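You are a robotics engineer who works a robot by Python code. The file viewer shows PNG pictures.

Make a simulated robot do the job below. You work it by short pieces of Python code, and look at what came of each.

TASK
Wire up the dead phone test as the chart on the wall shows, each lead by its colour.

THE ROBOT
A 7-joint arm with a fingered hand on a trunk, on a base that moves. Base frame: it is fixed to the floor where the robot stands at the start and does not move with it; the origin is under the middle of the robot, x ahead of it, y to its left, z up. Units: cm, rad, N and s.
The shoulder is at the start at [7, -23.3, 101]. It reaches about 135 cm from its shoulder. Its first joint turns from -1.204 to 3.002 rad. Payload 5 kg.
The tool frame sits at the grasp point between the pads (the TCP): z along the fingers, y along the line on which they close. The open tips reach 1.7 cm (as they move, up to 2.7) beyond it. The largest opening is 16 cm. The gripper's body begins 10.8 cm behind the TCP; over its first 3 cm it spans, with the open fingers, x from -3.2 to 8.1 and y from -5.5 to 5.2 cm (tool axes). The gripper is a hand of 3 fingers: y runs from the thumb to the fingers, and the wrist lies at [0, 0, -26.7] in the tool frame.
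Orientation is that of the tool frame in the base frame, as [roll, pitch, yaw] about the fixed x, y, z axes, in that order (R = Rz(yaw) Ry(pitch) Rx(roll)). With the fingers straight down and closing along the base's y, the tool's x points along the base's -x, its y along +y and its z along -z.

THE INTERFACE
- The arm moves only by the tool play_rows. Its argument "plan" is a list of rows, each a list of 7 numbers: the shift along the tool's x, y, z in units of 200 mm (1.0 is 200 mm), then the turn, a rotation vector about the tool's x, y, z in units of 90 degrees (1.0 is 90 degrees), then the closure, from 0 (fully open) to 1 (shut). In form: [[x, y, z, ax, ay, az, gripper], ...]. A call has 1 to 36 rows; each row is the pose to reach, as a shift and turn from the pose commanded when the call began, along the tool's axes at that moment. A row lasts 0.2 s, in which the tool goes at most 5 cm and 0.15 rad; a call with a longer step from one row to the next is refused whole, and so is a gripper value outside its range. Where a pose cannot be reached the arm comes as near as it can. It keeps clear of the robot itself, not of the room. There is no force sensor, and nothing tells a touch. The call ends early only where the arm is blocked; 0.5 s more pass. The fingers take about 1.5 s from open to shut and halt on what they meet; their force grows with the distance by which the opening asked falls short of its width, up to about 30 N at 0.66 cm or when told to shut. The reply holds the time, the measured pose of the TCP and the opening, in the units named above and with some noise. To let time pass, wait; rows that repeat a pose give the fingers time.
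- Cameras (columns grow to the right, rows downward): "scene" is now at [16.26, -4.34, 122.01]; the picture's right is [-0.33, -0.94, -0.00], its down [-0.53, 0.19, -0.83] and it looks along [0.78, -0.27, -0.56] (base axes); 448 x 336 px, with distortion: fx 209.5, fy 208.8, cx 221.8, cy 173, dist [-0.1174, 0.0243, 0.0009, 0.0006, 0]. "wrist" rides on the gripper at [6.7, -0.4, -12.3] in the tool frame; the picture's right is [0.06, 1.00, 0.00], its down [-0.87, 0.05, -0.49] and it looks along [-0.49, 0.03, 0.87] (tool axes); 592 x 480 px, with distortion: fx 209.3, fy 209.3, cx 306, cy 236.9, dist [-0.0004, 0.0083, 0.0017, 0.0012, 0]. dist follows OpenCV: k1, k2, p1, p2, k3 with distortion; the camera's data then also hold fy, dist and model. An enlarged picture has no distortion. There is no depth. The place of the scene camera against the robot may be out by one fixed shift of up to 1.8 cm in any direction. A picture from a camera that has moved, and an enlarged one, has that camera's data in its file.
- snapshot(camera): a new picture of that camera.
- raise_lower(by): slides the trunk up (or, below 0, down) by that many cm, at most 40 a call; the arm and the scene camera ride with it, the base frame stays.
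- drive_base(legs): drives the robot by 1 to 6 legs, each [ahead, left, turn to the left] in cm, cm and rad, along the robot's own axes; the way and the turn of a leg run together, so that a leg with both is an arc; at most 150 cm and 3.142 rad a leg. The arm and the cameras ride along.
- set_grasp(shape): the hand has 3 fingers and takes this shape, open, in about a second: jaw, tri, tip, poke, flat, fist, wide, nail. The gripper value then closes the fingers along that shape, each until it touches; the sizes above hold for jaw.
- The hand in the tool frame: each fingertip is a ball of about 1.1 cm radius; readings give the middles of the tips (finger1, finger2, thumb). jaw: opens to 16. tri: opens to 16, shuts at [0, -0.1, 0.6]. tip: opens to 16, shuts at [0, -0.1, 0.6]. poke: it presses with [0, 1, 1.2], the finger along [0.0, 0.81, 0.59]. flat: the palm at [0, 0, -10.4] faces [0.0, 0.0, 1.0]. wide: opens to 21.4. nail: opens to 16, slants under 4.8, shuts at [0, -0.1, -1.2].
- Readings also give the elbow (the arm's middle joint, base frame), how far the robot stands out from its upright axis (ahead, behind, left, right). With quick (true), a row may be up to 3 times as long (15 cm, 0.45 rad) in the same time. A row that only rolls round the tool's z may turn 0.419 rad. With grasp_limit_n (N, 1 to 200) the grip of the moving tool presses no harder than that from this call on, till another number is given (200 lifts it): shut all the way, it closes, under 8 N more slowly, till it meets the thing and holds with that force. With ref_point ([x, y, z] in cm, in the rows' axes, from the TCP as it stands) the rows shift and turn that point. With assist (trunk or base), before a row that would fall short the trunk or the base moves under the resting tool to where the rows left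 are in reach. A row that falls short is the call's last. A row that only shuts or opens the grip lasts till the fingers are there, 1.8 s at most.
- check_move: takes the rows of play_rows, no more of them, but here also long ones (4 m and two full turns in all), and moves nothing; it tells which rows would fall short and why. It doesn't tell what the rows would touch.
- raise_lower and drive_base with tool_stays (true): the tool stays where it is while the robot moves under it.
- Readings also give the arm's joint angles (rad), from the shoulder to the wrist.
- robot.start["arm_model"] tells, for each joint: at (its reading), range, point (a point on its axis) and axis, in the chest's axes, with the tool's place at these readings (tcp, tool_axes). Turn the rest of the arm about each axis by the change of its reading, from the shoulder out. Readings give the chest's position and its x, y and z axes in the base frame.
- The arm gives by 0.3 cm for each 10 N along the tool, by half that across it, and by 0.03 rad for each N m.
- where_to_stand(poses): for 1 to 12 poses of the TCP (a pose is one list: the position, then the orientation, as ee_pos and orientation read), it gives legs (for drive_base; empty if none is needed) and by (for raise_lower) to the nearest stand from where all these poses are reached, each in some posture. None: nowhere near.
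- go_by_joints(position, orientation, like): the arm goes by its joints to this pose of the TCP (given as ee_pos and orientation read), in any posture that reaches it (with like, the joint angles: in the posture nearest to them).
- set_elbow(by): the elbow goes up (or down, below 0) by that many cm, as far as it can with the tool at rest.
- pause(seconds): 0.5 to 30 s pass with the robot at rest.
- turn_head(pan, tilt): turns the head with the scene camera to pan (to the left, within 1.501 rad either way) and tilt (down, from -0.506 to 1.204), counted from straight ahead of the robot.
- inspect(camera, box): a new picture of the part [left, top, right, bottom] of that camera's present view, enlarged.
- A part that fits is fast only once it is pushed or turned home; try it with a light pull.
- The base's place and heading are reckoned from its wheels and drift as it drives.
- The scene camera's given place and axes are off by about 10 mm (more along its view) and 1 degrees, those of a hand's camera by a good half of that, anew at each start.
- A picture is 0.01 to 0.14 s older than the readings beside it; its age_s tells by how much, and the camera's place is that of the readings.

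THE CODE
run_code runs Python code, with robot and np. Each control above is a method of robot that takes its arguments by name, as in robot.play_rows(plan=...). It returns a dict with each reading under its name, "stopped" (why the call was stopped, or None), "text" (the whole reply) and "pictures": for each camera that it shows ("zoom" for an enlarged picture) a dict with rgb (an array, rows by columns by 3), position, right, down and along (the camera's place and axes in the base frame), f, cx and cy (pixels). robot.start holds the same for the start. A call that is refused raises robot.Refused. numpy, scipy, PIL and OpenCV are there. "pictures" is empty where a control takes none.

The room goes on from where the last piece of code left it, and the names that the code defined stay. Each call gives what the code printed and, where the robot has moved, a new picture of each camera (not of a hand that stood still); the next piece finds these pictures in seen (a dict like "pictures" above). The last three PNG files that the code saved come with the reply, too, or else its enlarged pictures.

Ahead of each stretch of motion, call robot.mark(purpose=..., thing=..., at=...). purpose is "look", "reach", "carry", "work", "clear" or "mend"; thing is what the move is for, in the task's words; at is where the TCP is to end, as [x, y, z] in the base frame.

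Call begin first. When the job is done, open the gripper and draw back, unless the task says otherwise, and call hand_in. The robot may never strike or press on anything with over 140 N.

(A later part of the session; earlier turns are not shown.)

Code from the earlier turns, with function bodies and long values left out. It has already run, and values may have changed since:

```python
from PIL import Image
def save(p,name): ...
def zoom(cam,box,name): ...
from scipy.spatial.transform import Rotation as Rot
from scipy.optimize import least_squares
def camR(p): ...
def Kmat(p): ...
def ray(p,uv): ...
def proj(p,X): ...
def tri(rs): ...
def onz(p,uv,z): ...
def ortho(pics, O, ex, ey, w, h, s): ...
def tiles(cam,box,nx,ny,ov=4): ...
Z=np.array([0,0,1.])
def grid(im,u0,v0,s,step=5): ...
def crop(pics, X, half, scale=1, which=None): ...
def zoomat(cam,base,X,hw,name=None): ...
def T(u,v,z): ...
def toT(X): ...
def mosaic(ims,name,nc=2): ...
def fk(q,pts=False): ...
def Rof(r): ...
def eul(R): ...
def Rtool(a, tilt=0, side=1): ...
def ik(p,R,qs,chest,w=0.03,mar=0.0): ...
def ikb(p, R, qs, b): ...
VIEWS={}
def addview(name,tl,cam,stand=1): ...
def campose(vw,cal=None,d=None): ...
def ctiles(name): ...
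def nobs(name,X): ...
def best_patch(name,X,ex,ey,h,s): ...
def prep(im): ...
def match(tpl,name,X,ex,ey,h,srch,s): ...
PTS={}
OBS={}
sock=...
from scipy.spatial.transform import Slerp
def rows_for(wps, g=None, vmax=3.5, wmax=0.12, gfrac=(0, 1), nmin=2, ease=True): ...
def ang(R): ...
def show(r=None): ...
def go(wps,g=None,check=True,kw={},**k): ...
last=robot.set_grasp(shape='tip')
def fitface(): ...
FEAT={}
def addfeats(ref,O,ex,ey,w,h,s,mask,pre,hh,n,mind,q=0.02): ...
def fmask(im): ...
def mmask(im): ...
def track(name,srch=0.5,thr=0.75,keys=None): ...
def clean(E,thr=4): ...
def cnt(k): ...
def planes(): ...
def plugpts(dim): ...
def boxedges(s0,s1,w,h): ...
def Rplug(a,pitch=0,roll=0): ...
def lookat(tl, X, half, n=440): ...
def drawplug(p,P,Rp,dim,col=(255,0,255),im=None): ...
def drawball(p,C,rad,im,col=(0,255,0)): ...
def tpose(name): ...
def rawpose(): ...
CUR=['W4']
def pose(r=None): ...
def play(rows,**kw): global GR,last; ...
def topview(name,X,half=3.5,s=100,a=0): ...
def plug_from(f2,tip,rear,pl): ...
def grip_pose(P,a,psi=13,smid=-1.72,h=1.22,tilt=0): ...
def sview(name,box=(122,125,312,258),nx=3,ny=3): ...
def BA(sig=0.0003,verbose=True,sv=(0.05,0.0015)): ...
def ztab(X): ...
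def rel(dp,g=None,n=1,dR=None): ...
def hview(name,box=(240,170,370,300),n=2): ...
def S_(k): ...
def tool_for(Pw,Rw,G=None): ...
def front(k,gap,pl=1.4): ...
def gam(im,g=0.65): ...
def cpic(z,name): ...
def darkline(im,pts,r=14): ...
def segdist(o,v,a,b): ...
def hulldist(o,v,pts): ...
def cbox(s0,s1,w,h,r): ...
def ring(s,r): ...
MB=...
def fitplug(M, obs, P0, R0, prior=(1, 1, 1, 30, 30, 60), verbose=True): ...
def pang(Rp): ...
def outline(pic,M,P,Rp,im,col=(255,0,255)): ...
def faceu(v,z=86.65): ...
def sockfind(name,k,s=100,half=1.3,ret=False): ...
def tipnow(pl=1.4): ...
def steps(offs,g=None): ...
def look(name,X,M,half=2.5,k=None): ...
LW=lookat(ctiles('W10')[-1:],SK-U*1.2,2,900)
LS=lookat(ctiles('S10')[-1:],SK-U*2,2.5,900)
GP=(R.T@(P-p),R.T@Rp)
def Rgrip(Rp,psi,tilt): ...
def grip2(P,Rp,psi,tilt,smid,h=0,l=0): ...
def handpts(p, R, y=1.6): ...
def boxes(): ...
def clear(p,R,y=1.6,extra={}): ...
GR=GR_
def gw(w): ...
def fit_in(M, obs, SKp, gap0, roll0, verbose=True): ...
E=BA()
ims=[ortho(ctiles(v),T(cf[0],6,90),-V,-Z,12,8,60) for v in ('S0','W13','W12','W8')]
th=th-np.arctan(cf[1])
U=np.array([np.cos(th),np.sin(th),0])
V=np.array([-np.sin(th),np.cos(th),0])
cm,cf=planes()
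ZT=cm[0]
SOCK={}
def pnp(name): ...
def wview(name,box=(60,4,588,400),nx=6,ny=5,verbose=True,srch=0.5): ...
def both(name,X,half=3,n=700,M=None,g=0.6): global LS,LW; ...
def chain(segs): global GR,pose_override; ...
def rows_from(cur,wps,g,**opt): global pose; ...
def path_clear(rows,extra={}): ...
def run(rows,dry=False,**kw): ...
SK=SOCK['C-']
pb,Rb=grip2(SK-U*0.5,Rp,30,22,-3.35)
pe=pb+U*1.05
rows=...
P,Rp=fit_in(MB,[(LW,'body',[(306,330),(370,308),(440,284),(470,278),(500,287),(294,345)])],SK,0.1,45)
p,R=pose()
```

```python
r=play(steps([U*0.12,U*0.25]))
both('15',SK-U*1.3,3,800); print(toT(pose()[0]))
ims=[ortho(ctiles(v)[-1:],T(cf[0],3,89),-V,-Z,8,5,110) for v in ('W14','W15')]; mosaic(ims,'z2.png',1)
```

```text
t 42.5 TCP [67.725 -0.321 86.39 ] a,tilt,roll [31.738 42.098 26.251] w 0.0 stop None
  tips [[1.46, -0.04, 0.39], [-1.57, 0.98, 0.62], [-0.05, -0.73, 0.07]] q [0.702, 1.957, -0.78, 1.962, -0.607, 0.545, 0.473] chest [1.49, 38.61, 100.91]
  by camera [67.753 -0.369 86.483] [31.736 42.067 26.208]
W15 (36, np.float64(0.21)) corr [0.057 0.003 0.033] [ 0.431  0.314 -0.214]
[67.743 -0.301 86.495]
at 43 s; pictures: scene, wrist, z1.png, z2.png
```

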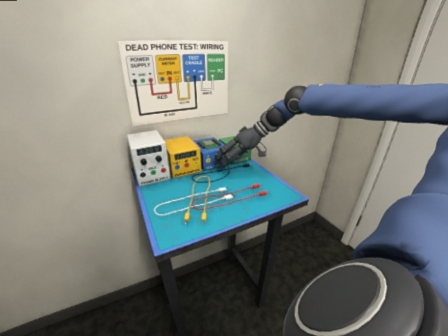

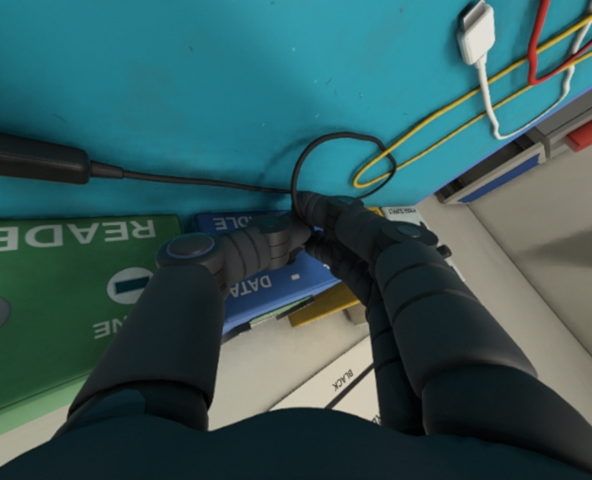

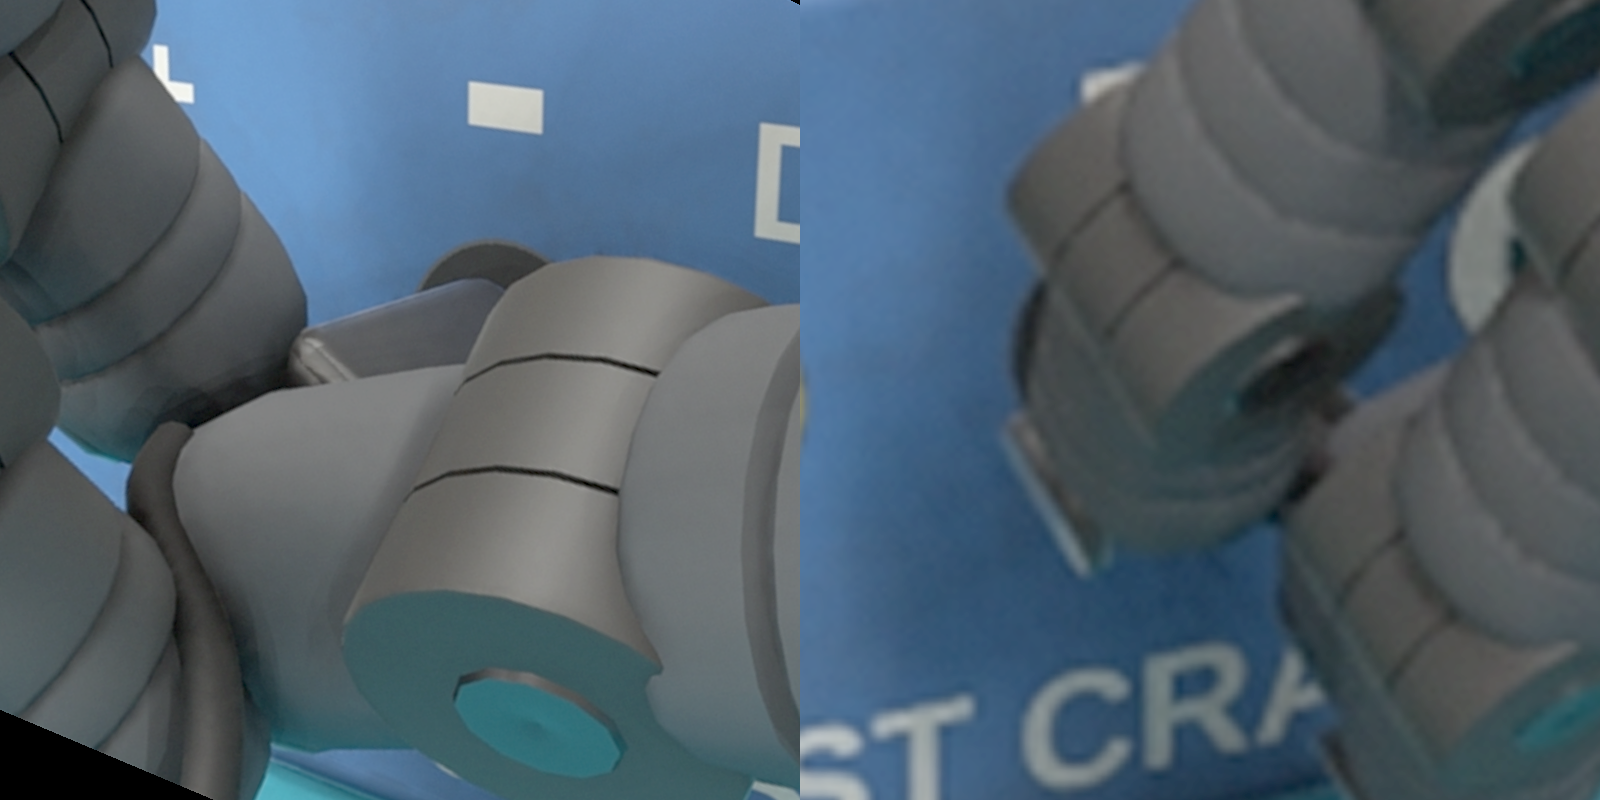

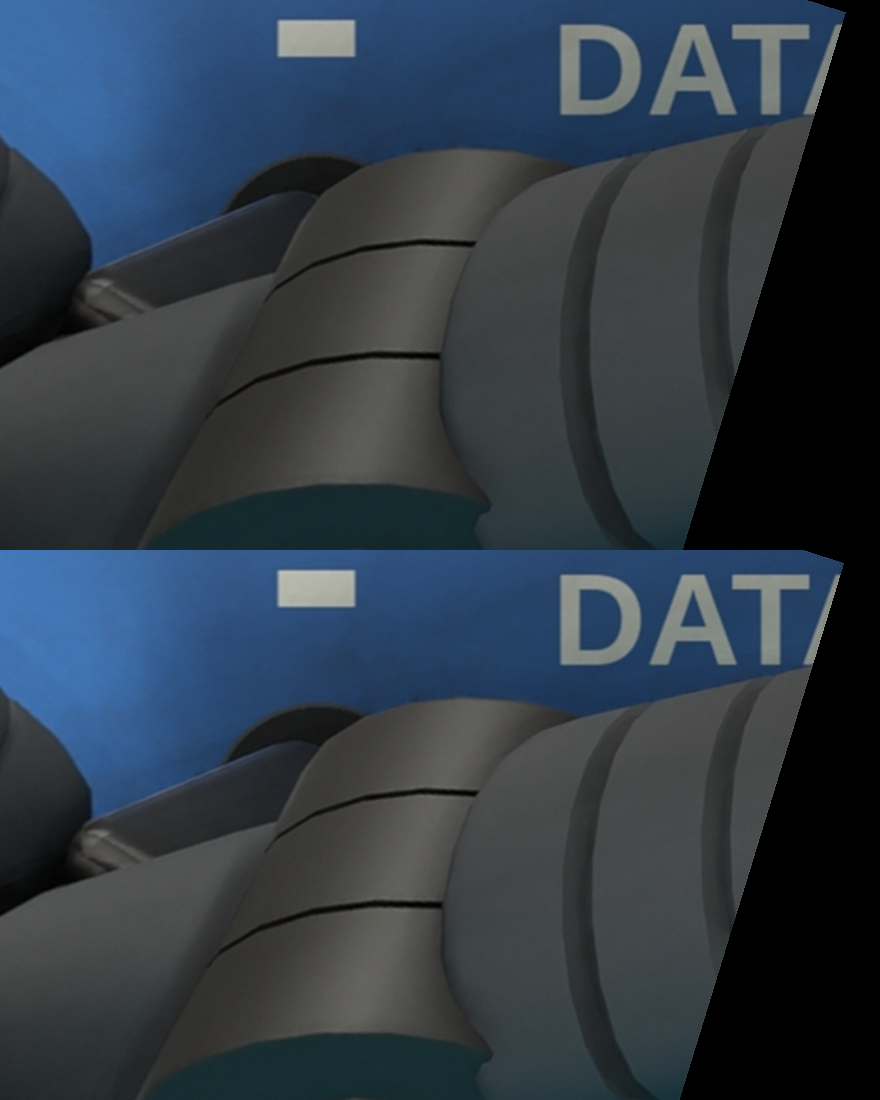

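```python
p,R=pose()
robot.mark(purpose='work',thing='black lead plug, light pull',at=(p-U*0.2).tolist())
r=play(steps([-U*0.3,-U*0.58]))
p,R=pose()
pa=p-U*0.6; pb_=p-U*2.5-V*2.0+Z*5.0
Rn=Rtool(0,15)@Rot.from_euler('x',-np.radians(-0)).as_matrix()
Rn=Slerp([0,1],Rot.from_matrix([R,Rtool(-85,0)]))(0.3).as_matrix()
rows=chain([(None,gw(3.0),{}),([(p-U*0.8-R[:,2]*1.2,R),(pb_,Rn)],gw(6),dict(vmax=1.5,wmax=0.11,gfrac=(0,0.7)))])
robot.mark(purpose='clear',thing='black lead plug',at=pb_.tolist())
r=run(rows)
both('16',SK-U*1.3,3,800)
```

```text
t 43.2 TCP [67.665 -0.281 86.4  ] a,tilt,roll [31.666 42.237 26.041] w 0.0 stop None
  tips [[1.46, -0.04, 0.39], [-1.57, 0.98, 0.62], [-0.01, -0.76, 0.27]] q [0.707, 1.962, -0.787, 1.967, -0.6, 0.541, 0.475] chest [1.38, 38.7, 101.06]
  by camera [67.701 -0.329 86.492] [31.777 42.211 26.097]
10 rows; every row is in reach {'cradle': 0.86, 'reader': 1.07, 'mat': 1.74}
t 47.7 TCP [65.338 -2.22  91.68 ] a,tilt,roll [-6.593 24.351 27.465] w 5.92 stop None
  tips [[1.48, 4.08, 0.79], [-1.49, 4.01, 0.6], [0.05, -4.26, 0.49]] q [0.651, 2.032, -0.553, 2.059, -0.874, 0.382, 1.075] chest [1.42, 38.73, 101.06]
  by camera [65.288 -2.102 91.723] [-6.569 24.209 27.515]
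W16 (64, np.float64(0.17)) corr [-0.077  0.032 -0.003] [-0.035  0.973 -0.552]
at 48 s; pictures: scene, wrist, z1.png
```

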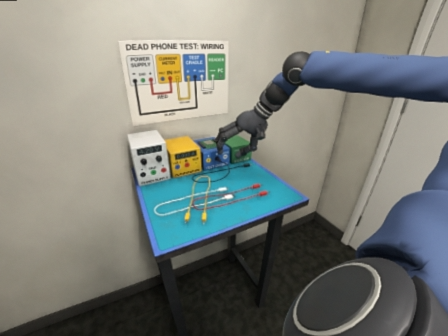

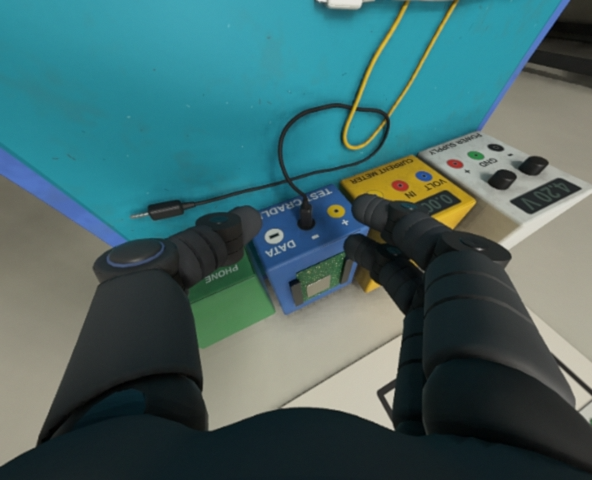

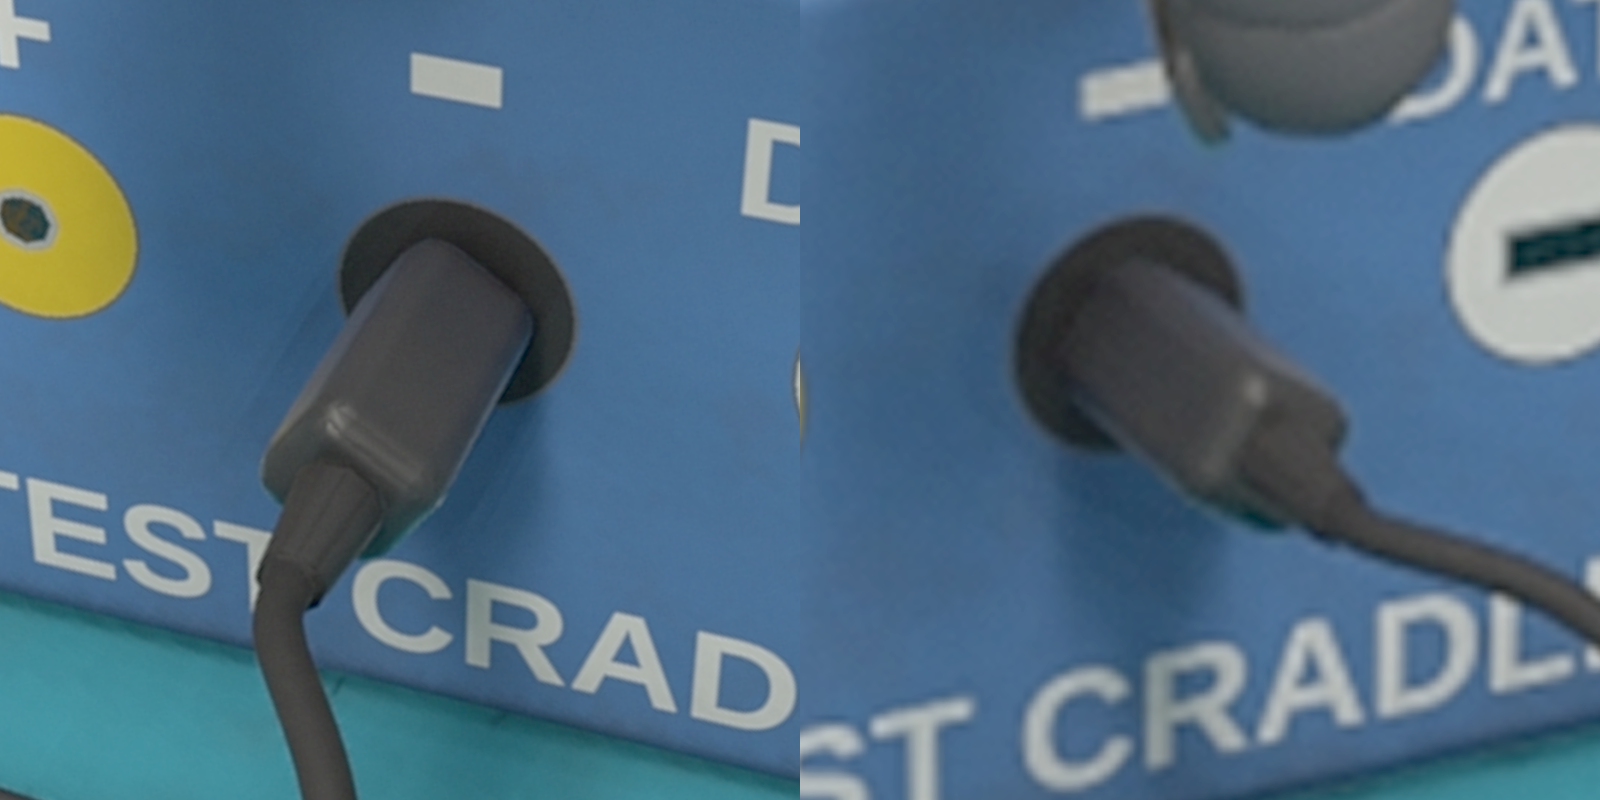

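```python
P,Rp=fit_in(MB,[(LW,'body',[(262,470),(300,395),(370,290),(425,238),(470,252),(520,290),(533,320),(490,410),(440,500),(385,553),(280,502)]),(LW,'rel',[(270,545),(335,585)]),
 (LS,'body',[(275,385),(340,445),(410,500),(470,527),(548,425),(500,375),(445,320)])],SK,0.0,40)
mosaic([outline(l,MB,P,Rp,gam(l['rgb'],0.55)) for l in (LW,LS)],'z1.png')
X=T(66.9,-12.0,ZT+0.6)
im,f2=topview('W16',X,3.5,100,-98); im2,_=topview('S16',X,3.5,100,-98); mosaic([im,im2],'z2.png')
def tablemap(name,fn='z3.png',z=None):
    im=ortho(ctiles(name),T(76,34,ZT+0.2 if z is None else z),-V,-U,54,40,18); Image.fromarray(grid(im,76,34,18)).save(fn)
tablemap('S16')
```

```text
gap,a,pitch,roll [ 0.025  0.654 -2.507 36.131] [-0.     0.012] res [-0.   -0.01 -0.01 -0.02  0.    0.03 -0.03 -0.04 -0.01  0.01  0.05  0.01  0.03 -0.09 -0.04 -0.01 -0.02 -0.02 -0.09 -0.02]
at 48 s; pictures: z1.png, z2.png, z3.png
```

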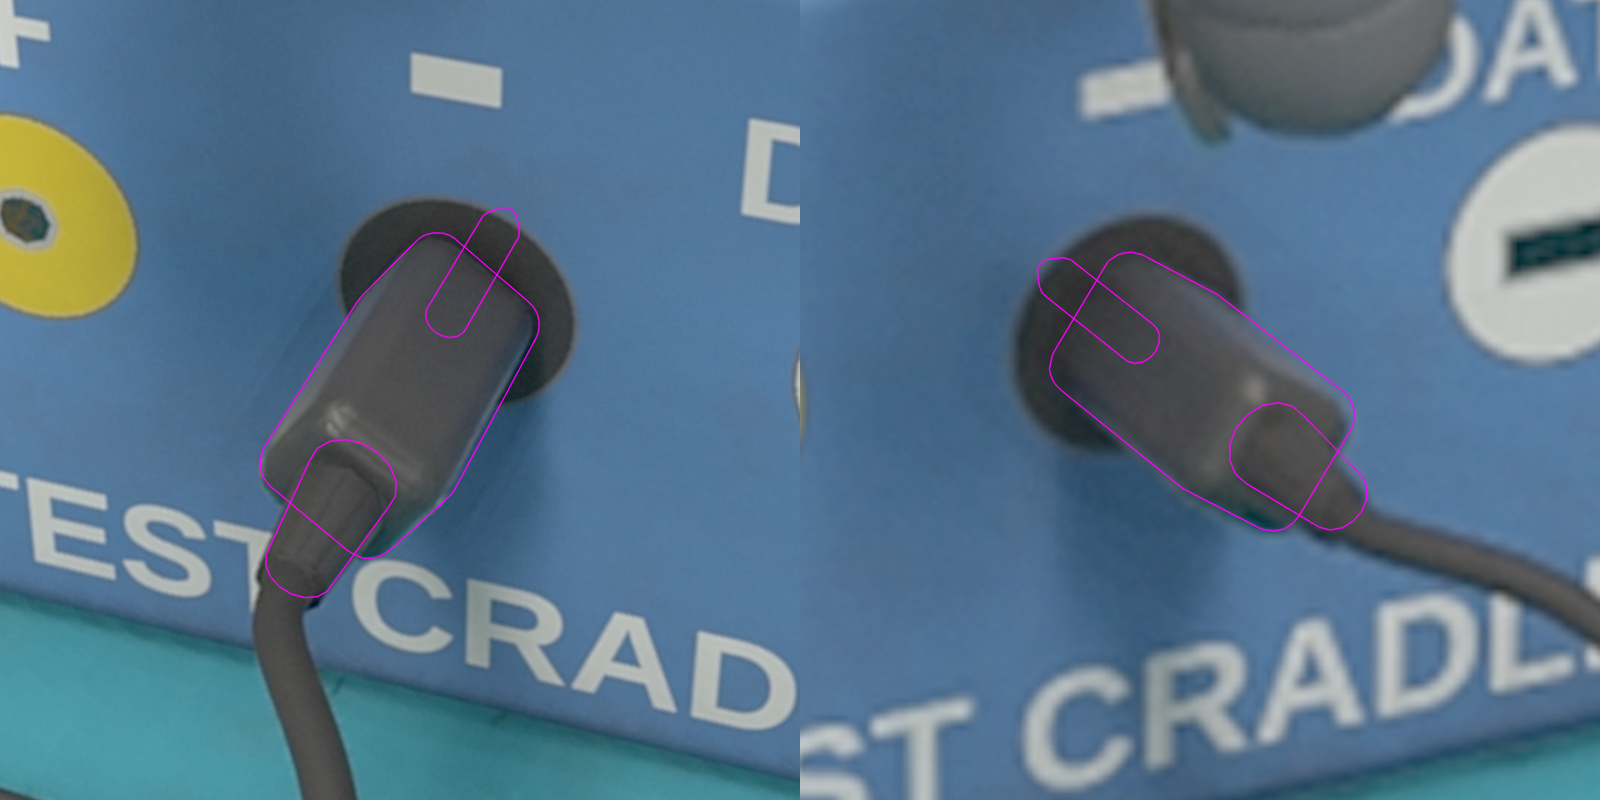

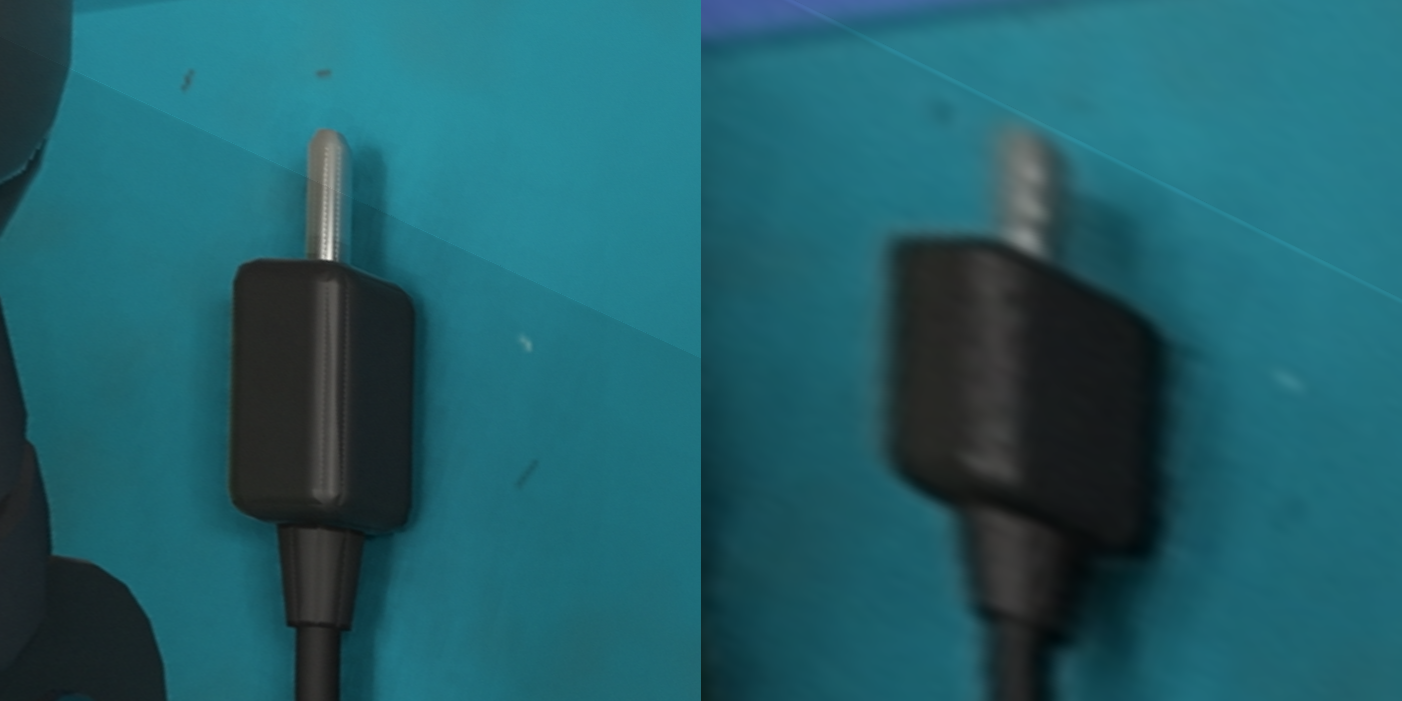

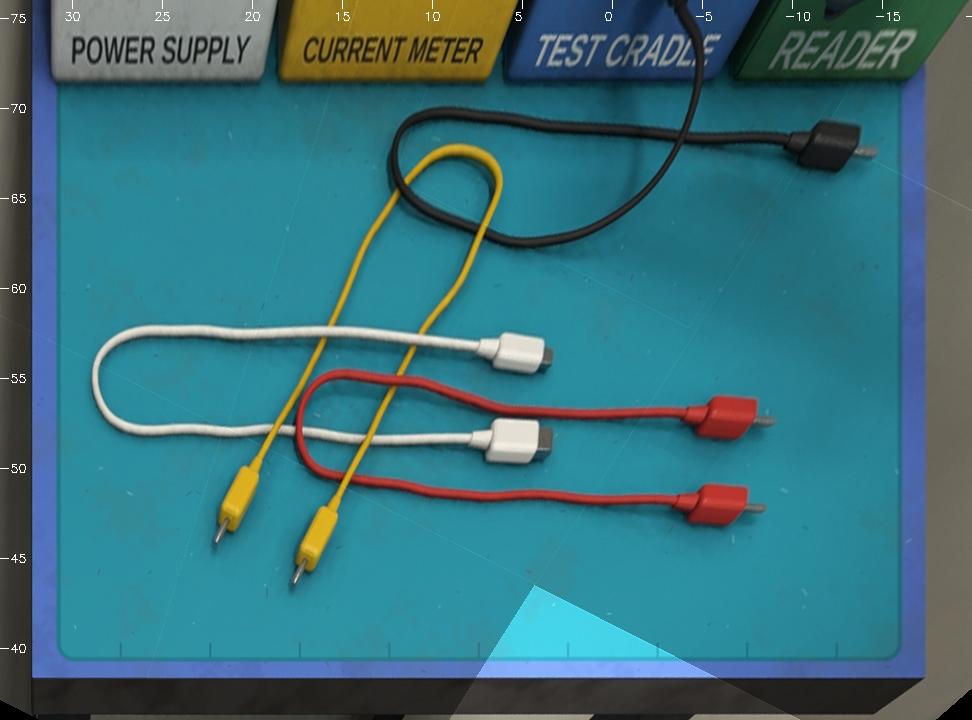

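```python
def boxes():
    v0=toT(SOCK['C-'])[1]-0.395; uf=cf[0]; zt=cm[0]
    B={'PS':(uf-0.02,90,19.75+v0,31.4+v0,zt+14.95),'meter':(uf,90,7.1+v0,18.8+v0,zt+10.4),'cradle':(uf,90,-5.5+v0,6.3+v0,zt+7.9),'board':(uf+2.2,90,-3.5+v0,4.4+v0,zt+8.8),'reader':(uf,90,-16.5+v0,-6.4+v0,zt+7.8)}
    out={k:(np.array([b[0],b[2],zt-5]),np.array([b[1],b[3],b[4]])) for k,b in B.items()}
    for i,X in enumerate(KN): out[f'knob{i}']=(np.array([X[0],X[1]-1.05,X[2]-1.05]),np.array([uf,X[1]+1.05,X[2]+1.05]))
    return out
ims=[ortho(ctiles(v),T(cf[0],32,95),-V,-Z,14,7,50) for v in ('S0','S2','W2','W16')]; mosaic(ims,'z1.png',2)
KN=[np.array([70.1,27.9,91.7]),np.array([70.1,22.65,91.7])]
for k in ('PS-','PS+'):
  for psi,tilt,roll in [(20,22,0),(20,30,0),(13,25,0),(20,25,-15),(20,25,15),(20,35,0),(13,35,0)]:
    print(k,psi,tilt,roll,clear(*grip2(SOCK[k],Rplug(0,0,roll),psi,tilt,-1.75),1.55))
for psi,tilt in [(20,22),(20,30),(13,30)]:
    print('C-',clear(*grip2(SOCK['C-'],Rplug(0,0,36),psi,tilt,-1.75),2.2))
```

```text
PS- 20 22 0 {'PS': 0.51, 'knob0': 1.02, 'knob1': -0.35, 'mat': 2.45}
PS- 20 30 0 {'PS': 0.52, 'knob0': 1.23, 'knob1': 0.22, 'mat': 2.11}
PS- 13 25 0 {'PS': 0.32, 'knob0': 1.44, 'knob1': 0.39, 'mat': 2.36}
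PS- 20 25 -15 {'PS': 0.51, 'knob0': 0.07, 'knob1': 0.55, 'mat': 2.16}
PS- 20 25 15 {'PS': 0.51, 'knob0': 2.2, 'knob1': 0.01, 'mat': 2.54}
PS- 20 35 0 {'PS': 0.53, 'knob0': 1.37, 'knob1': 0.55, 'mat': 1.91}
PS- 13 35 0 {'PS': 0.36, 'knob0': 1.76, 'knob1': 1.04, 'mat': 1.97}
PS+ 20 22 0 {'PS': 0.51, 'meter': 0.69, 'knob0': 1.49, 'knob1': 1.78, 'mat': 2.44}
PS+ 20 30 0 {'PS': 0.52, 'meter': 0.91, 'knob0': 1.94, 'knob1': 2.05, 'mat': 2.11}
PS+ 13 25 0 {'PS': 0.32, 'meter': 1.12, 'knob0': 1.17, 'knob1': 1.56, 'mat': 2.36}
PS+ 20 25 -15 {'PS': 0.51, 'meter': 0.8, 'knob0': 2.14, 'knob1': 1.91, 'mat': 2.16}
PS+ 20 25 15 {'PS': 0.51, 'meter': 0.79, 'knob0': 1.82, 'knob1': 1.09, 'mat': 2.54}
PS+ 20 35 0 {'PS': 0.53, 'meter': 1.0, 'knob0': 2.22, 'knob1': 2.18, 'mat': 1.91}
PS+ 13 35 0 {'PS': 0.36, 'meter': 1.25, 'knob0': 1.73, 'knob1': 1.86, 'mat': 1.97}
C- {'cradle': 0.48, 'board': 2.7, 'reader': 0.81, 'mat': 2.01}
C- {'cradle': 0.59, 'board': 2.79, 'reader': 1.35, 'mat': 2.02}
C- {'cradle': 0.49, 'board': 2.69, 'reader': 1.86, 'mat': 1.92}
at 48 s; pictures: z1.png
```

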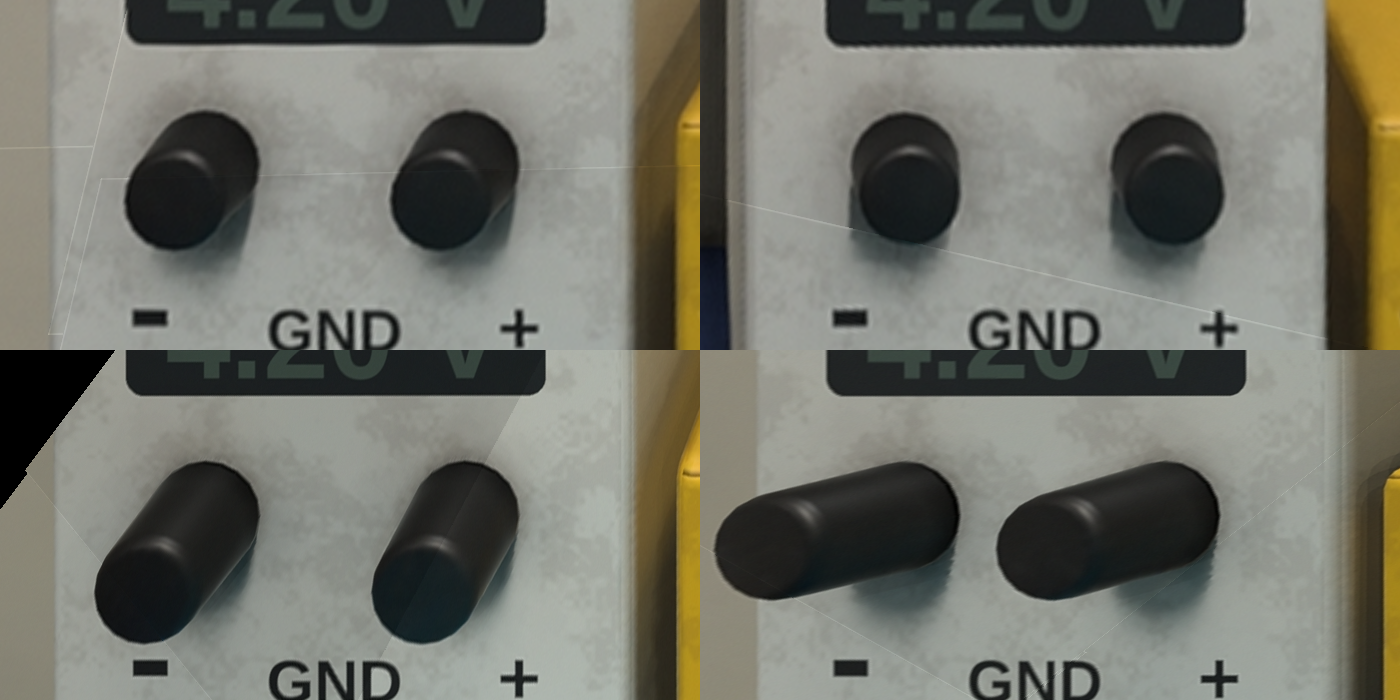

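```python
SK=SOCK['C-']
pg,Rg=grip2(SK,Rplug(0,0,36),15,30,-1.75)
rows=chain([([(pg-Rg[:,2]*2.5,Rg),(pg,Rg)],gw(2.3),dict(vmax=1.2,wmax=0.1,gfrac=(0,0.55)))])
robot.mark(purpose='mend',thing='black lead plug, to move it to the supply',at=pg.tolist())
r=run(rows)
both('17',SK-U*1.3,3,700)
p,R=pose(); Rp=Rplug(0,0,36); print([Rp.T@(p+R@np.array(t)-SK) for t in last['fingertips']], toT(pg)-toT(p))
```

```text
8 rows; every row is in reach {'mat': 1.92, 'cradle': 0.58, 'reader': 1.69, 'board': 2.78}
t 49.7 TCP [68.821 -0.046 86.47 ] a,tilt,roll [16.083 42.602 29.016] w 2.29 stop None
  tips [[1.47, 2.22, 0.68], [-1.43, 2.12, 0.61], [0.09, -2.32, 0.54]] q [0.78, 1.972, -0.843, 2.049, -0.567, 0.332, 0.738] chest [1.43, 38.7, 101.06]
  by camera [68.814 -0.045 86.579] [16.091 42.579 29.149]
W17 (42, np.float64(0.24)) corr [-0.07   0.06   0.009] [ 0.362  0.331 -2.016]
[array([-4.05 ,  1.585, -1.418]), array([-1.643,  2.243,  0.065]), array([-1.865, -2.44 , -0.167])] [-0.041  0.025  0.023]
at 50 s; pictures: scene, wrist, z1.png
```

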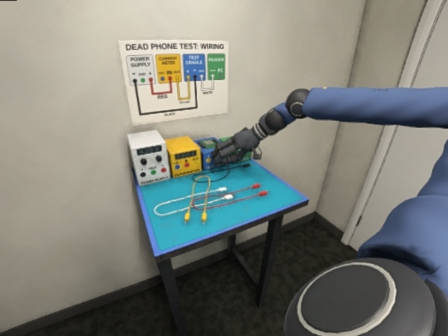

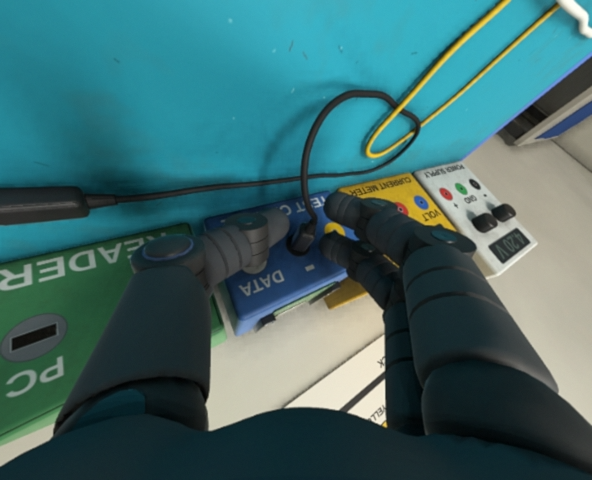

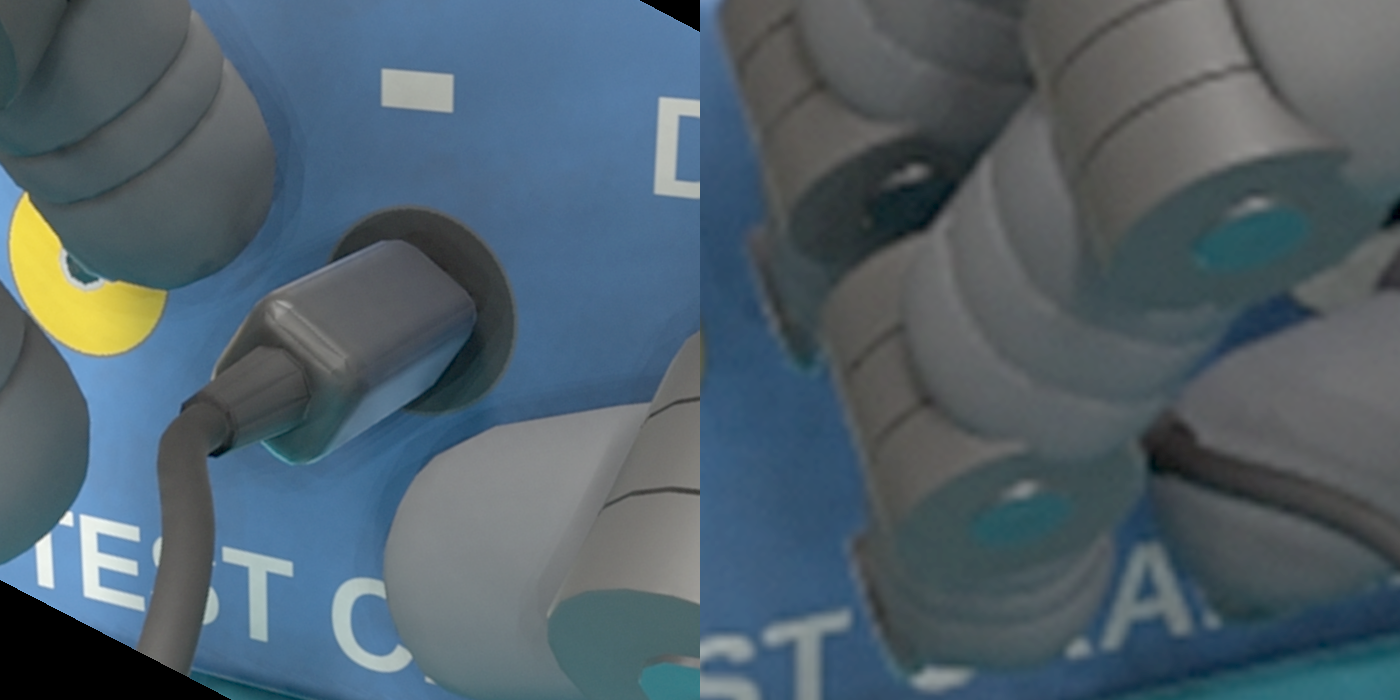

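```python
d0=Rp@np.array([0.1,0.06,0.03])
r=play(steps([d0],0.9775),grasp_limit_n=28)
both('18',SK-U*1.5,2.5,700); LW18=LW; p18,R18=pose()
r=play(steps([-U*x for x in (0.2,0.45,0.7,1.0,1.4,1.9,2.4)]))
p,R=pose()
both('19',p+R@(R18.T@(SK-U*1.5-p18)),2.5,700); mosaic([gam(LW18['rgb']),gam(LW['rgb'])],'z1.png')
```

```text
t 50.4 TCP [69.105 -0.03  86.72 ] a,tilt,roll [16.113 42.659 28.995] w 0.92 stop None
  tips [[1.51, 1.5, 0.59], [-1.51, 1.55, 0.61], [0.04, -1.72, 0.47]] q [0.778, 1.969, -0.838, 2.047, -0.572, 0.332, 0.738] chest [1.43, 38.71, 101.05]
  by camera [68.994 -0.049 86.619] [16.198 42.578 29.193]
W18 (45, np.float64(0.26)) corr [0.035 0.069 0.01 ] [-0.884 -1.445 -2.208]
t 52.3 TCP [66.628  0.081 86.5  ] a,tilt,roll [16.113 42.659 28.995] w 0.38 stop None
  tips [[1.52, 0.89, 0.51], [-1.51, 1.39, 0.73], [0.01, -1.35, 0.41]] q [0.803, 2.014, -0.883, 2.096, -0.538, 0.326, 0.75] chest [1.4, 38.72, 101.06]
  by camera [66.663 -0.012 86.574] [16.113 42.501 29.082]
W19 (43, np.float64(0.19)) corr [-0.01  -0.008 -0.05 ] [-1.268  0.141 -0.993]
at 53 s; pictures: scene, wrist, z1.png
```

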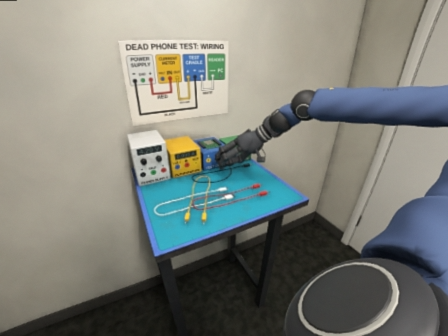

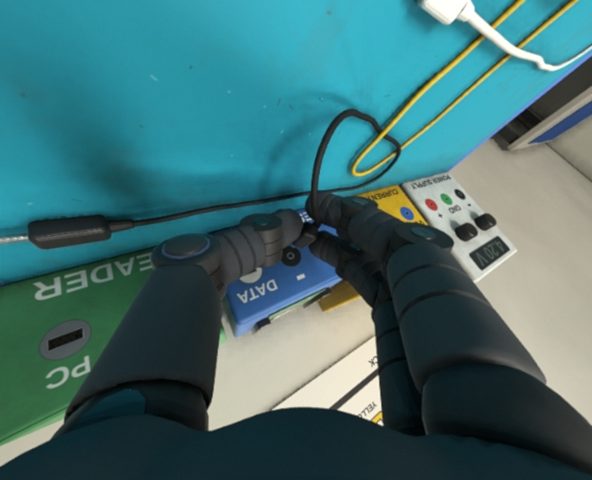

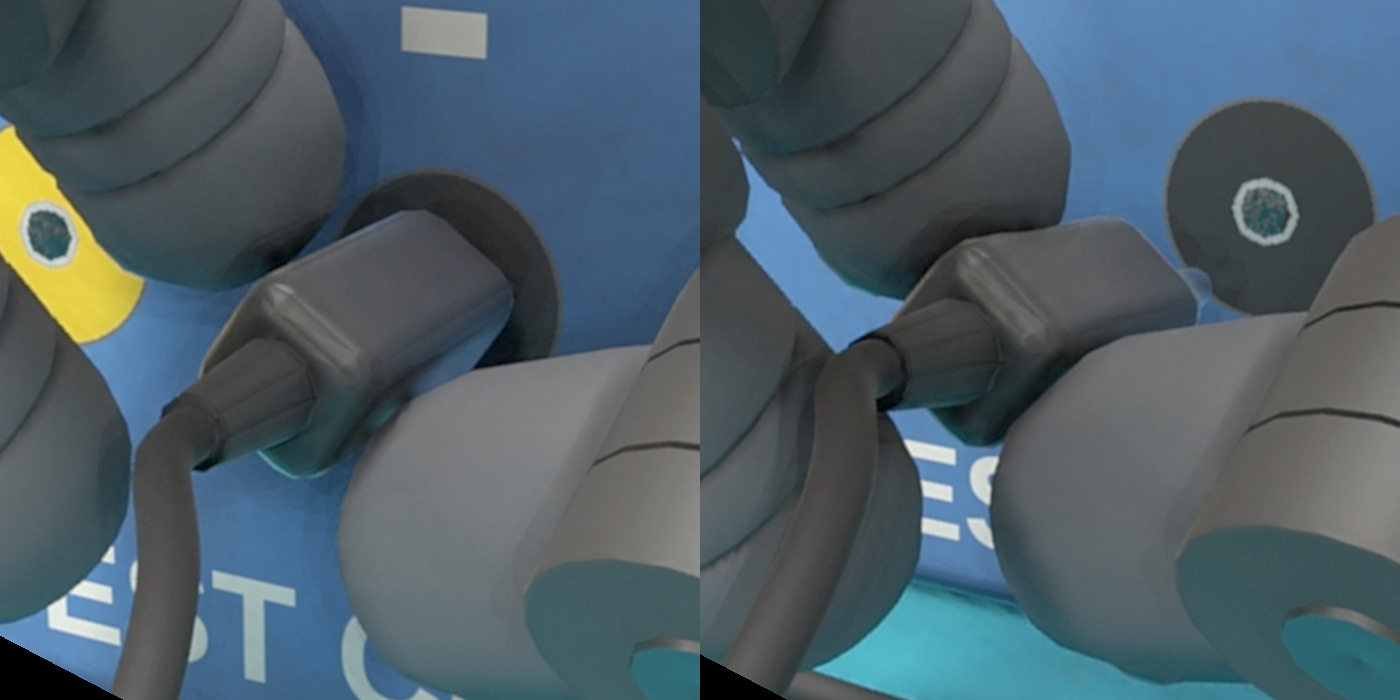

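```python
def mkB(L,W,r,rl,r0=0.33,r1=0.25,pl=1.4): return dict(body=(cbox(-L,0,W,W,r),r),pin=(np.vstack([ring(-0.2,0.172),ring(pl-0.2,0.172),ring(pl,0.09)]),0.0),rel=(np.vstack([ring(-L+0.1,r0),ring(-L-rl,r1)]),0.0),pl=pl)
ob18=[(LW18,'body',[(275,270),(340,238),(400,212),(425,211),(450,228),(490,262),(513,295),(505,325),(470,368),(340,458),(308,477),(285,470),(258,448),(202,365),(225,325),(250,293)]),(LW18,'rel',[(164,408),(200,378),(205,471),(235,458)])]
rs=[(ray(pic,q),part) for pic,part,pts in ob18 for q in pts]
def f(x):
    M=mkB(*x[3:7]); Rp=Rplug(*x[:3]); P=SK-U*0.02
    return np.r_[[(hulldist(o,v,M[part][0]@Rp.T+P)-M[part][1])/0.02 for (o,v),part in rs],x[:2]/3,(x[3]-2.5)/0.05,(x[4]-1.2)/0.03]
s=least_squares(f,[0,0,36,2.5,1.2,0.23,1.0],loss='soft_l1',x_scale=[10,10,10,1,1,1,1]); print(s.x,(s.fun*0.02).round(2))
MB=mkB(*s.x[3:7])
ob=[(LW,'body',[(268,238),(330,228),(400,217),(425,221),(450,245),(478,273),(498,310),(300,438),(280,445),(232,412),(205,300),(235,265)]),(LW,'rel',[(152,343),(185,325),(182,411),(215,408)]),(LW,'pin',[(490,267),(505,275),(513,293)])]
P,Rp=fitplug(MB,ob,p+R@(R18.T@(SK-p18)),Rplug(-8,-5,36),prior=(0.4,0.3,0.3,30,30,30))
Image.fromarray(outline(LW,MB,P,Rp,gam(LW['rgb'],0.55))).save('z1.png')
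print([Rp.T@(p+R@np.array(t)-P) for t in last['fingertips']])
GP=(R.T@(P-p),R.T@Rp)
for ro in (-15,0,15,30): print(ro,ang(tool_for(SOCK['PS-'],Rplug(0,0,ro))[1]),clear(*tool_for(SOCK['PS-'],Rplug(0,0,ro)),1.4))
```

```text
[-0.464 -1.155 34.56   2.503  1.193  0.28   1.047] [ 0.01  0.02  0.01 -0.   -0.    0.01 -0.   -0.01 -0.02 -0.03 -0.   -0.01  0.01  0.    0.01 -0.01 -0.01  0.    0.02  0.01 -0.   -0.01  0.   -0.  ]
res [ 0.01  0.   -0.01 -0.01 -0.    0.01 -0.   -0.04 -0.02  0.    0.01 -0.   -0.02  0.    0.01  0.03  0.   -0.01  0.02]
front [69.234  0.348 86.363] tip [70.618  0.31  86.157] a,pitch,roll [-1.578 -8.441 37.135] sig [0.147 0.014 0.043] [0.418 0.664 2.853]
[array([-3.704, -0.117, -1.265]), array([-1.482,  1.452,  0.178]), array([-1.886, -1.667, -0.001])]
-15 [ 21.235  31.078 -22.713] {'PS': 0.48, 'knob0': 0.4, 'knob1': 0.82, 'mat': 1.98}
0 [19.752 34.821 -8.652] {'PS': 0.48, 'knob0': 1.4, 'knob1': 0.32, 'mat': 2.03}
15 [19.611 39.684  5.481] {'PS': 0.48, 'knob0': 2.16, 'knob1': 0.8, 'mat': 2.17}
30 [20.768 46.549 19.57 ] {'PS': 0.48, 'knob0': 1.52, 'knob1': 1.9, 'mat': 2.39}
at 53 s; pictures: z1.png
```

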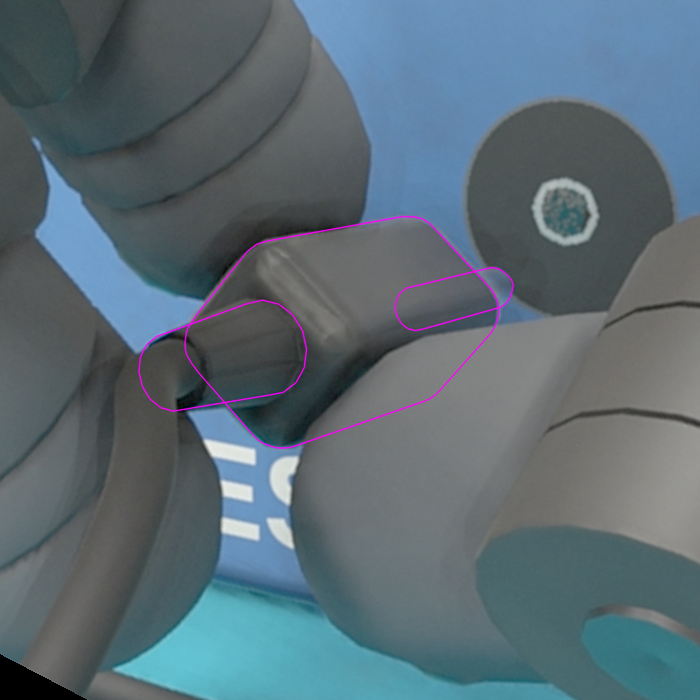

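```python
def fr(k,gap,pl=1.4): return SOCK[k]-U*(gap+pl)
w1=tool_for(T(64.5,4,87.8),Rplug(0,-4,34)); w2=tool_for(T(61.5,13,88.5),Rplug(3,0,31)); w3=tool_for(T(62,22,88.2),Rplug(3,0,30)); w4=tool_for(fr('PS-',1.5),Rplug(0,0,28))
rows=chain([([w1,w2,w3,tool_for(T(65,28,87),Rplug(0,0,28)),w4],None,dict(vmax=2.2))]); run(rows,dry=True)
rows=chain([([w1,w2,w3],None,dict(vmax=2.2))])
robot.mark(purpose='carry',thing='black lead, to power supply -',at=w4[0].tolist())
r=run(rows)
p,R=pose(); both('20',p+R@GP[0],3,600,MB); tablemap('S20')
```

```text
18 rows; every row is in reach {'mat': 2.33}
14 rows; every row is in reach {'mat': 2.57}
t 56.5 TCP [59.556 21.409 88.01 ] a,tilt,roll [23.39  46.569 19.699] w 0.3 stop None
  tips [[1.49, 1.18, 0.62], [-1.51, 1.39, 0.73], [0.06, -1.36, 0.54]] q [0.656, 1.735, -0.408, 2.452, -0.887, -0.122, 0.965] chest [1.55, 38.59, 100.96]
  by camera [59.461 21.313 88.061] [23.348 46.523 19.735]
W20 (16, np.float64(0.36)) corr [0.04  0.021 0.138] [ 0.593  0.73  -1.263]
at 56 s; pictures: scene, wrist, z1.png, z3.png
```

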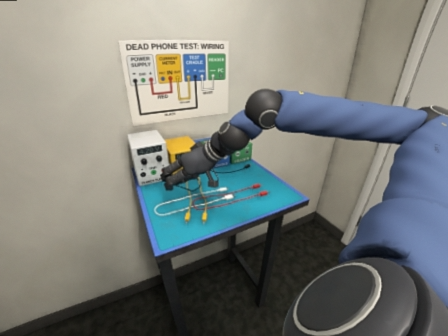

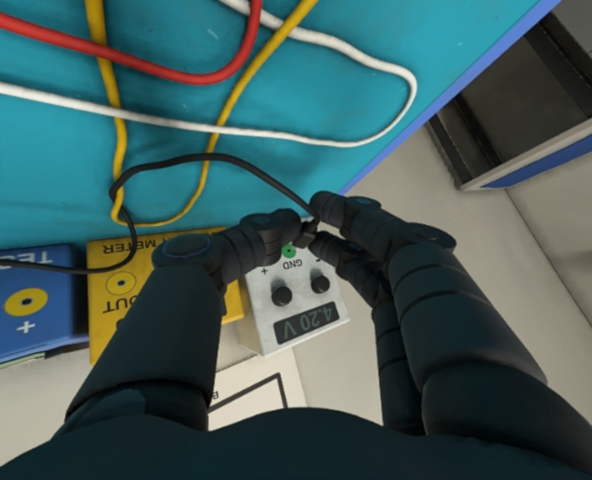

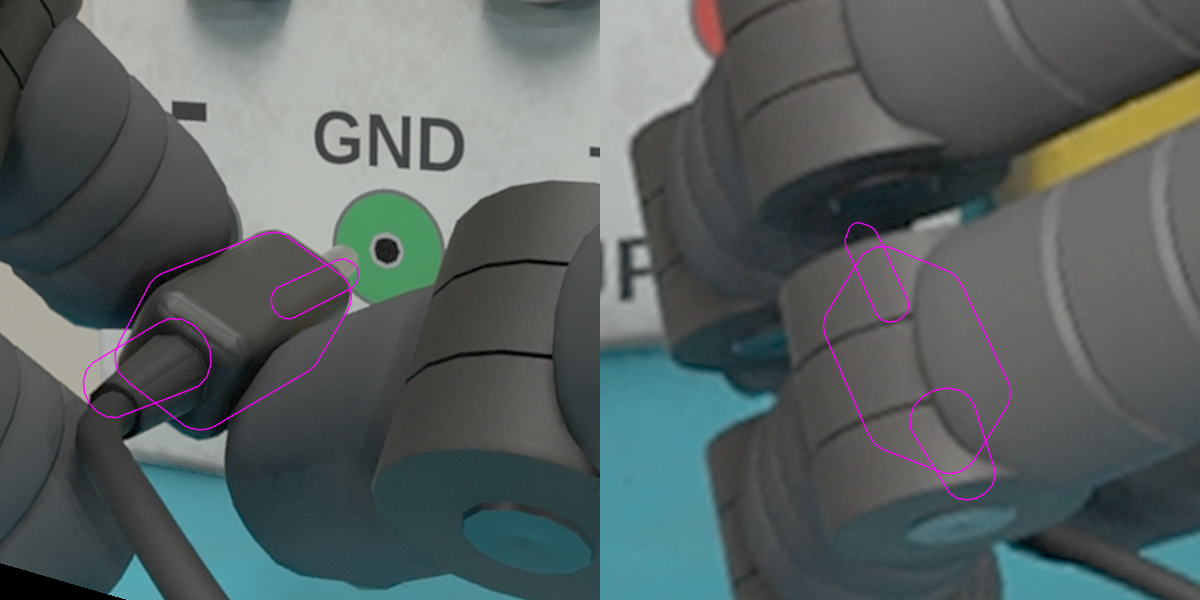

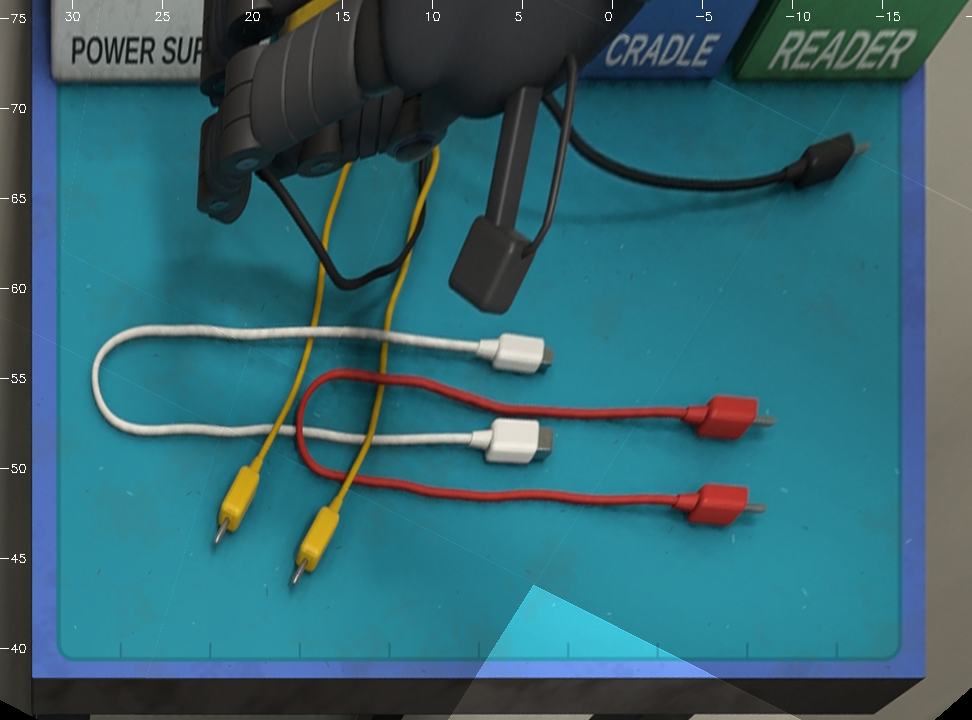

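```python
rows=chain([([tool_for(T(65,27.6,87),Rplug(1,-2,28)),tool_for(fr('PS-',1.6),Rplug(0,-3,28))],None,dict(vmax=1.8))])
r=run(rows)
p,R=pose(); both('21',p+R@GP[0],2.5,800); tablemap('S21')
```

```text
8 rows; every row is in reach {'mat': 2.53}
t 59.2 TCP [65.85  28.547 86.72 ] a,tilt,roll [19.897 42.788 18.487] w 0.3 stop None
  tips [[1.49, 1.18, 0.62], [-1.51, 1.39, 0.73], [0.06, -1.36, 0.54]] q [1.147, 1.302, -0.707, 2.314, -1.354, -0.243, 1.065] chest [1.71, 38.51, 100.56]
  by camera [65.987 28.51  86.788] [19.892 42.676 18.623]
W21 (17, np.float64(0.41)) corr [-0.02   0.01  -0.034] [ 1.39   0.588 -2.421]
at 59 s; pictures: scene, wrist, z1.png, z3.png
```

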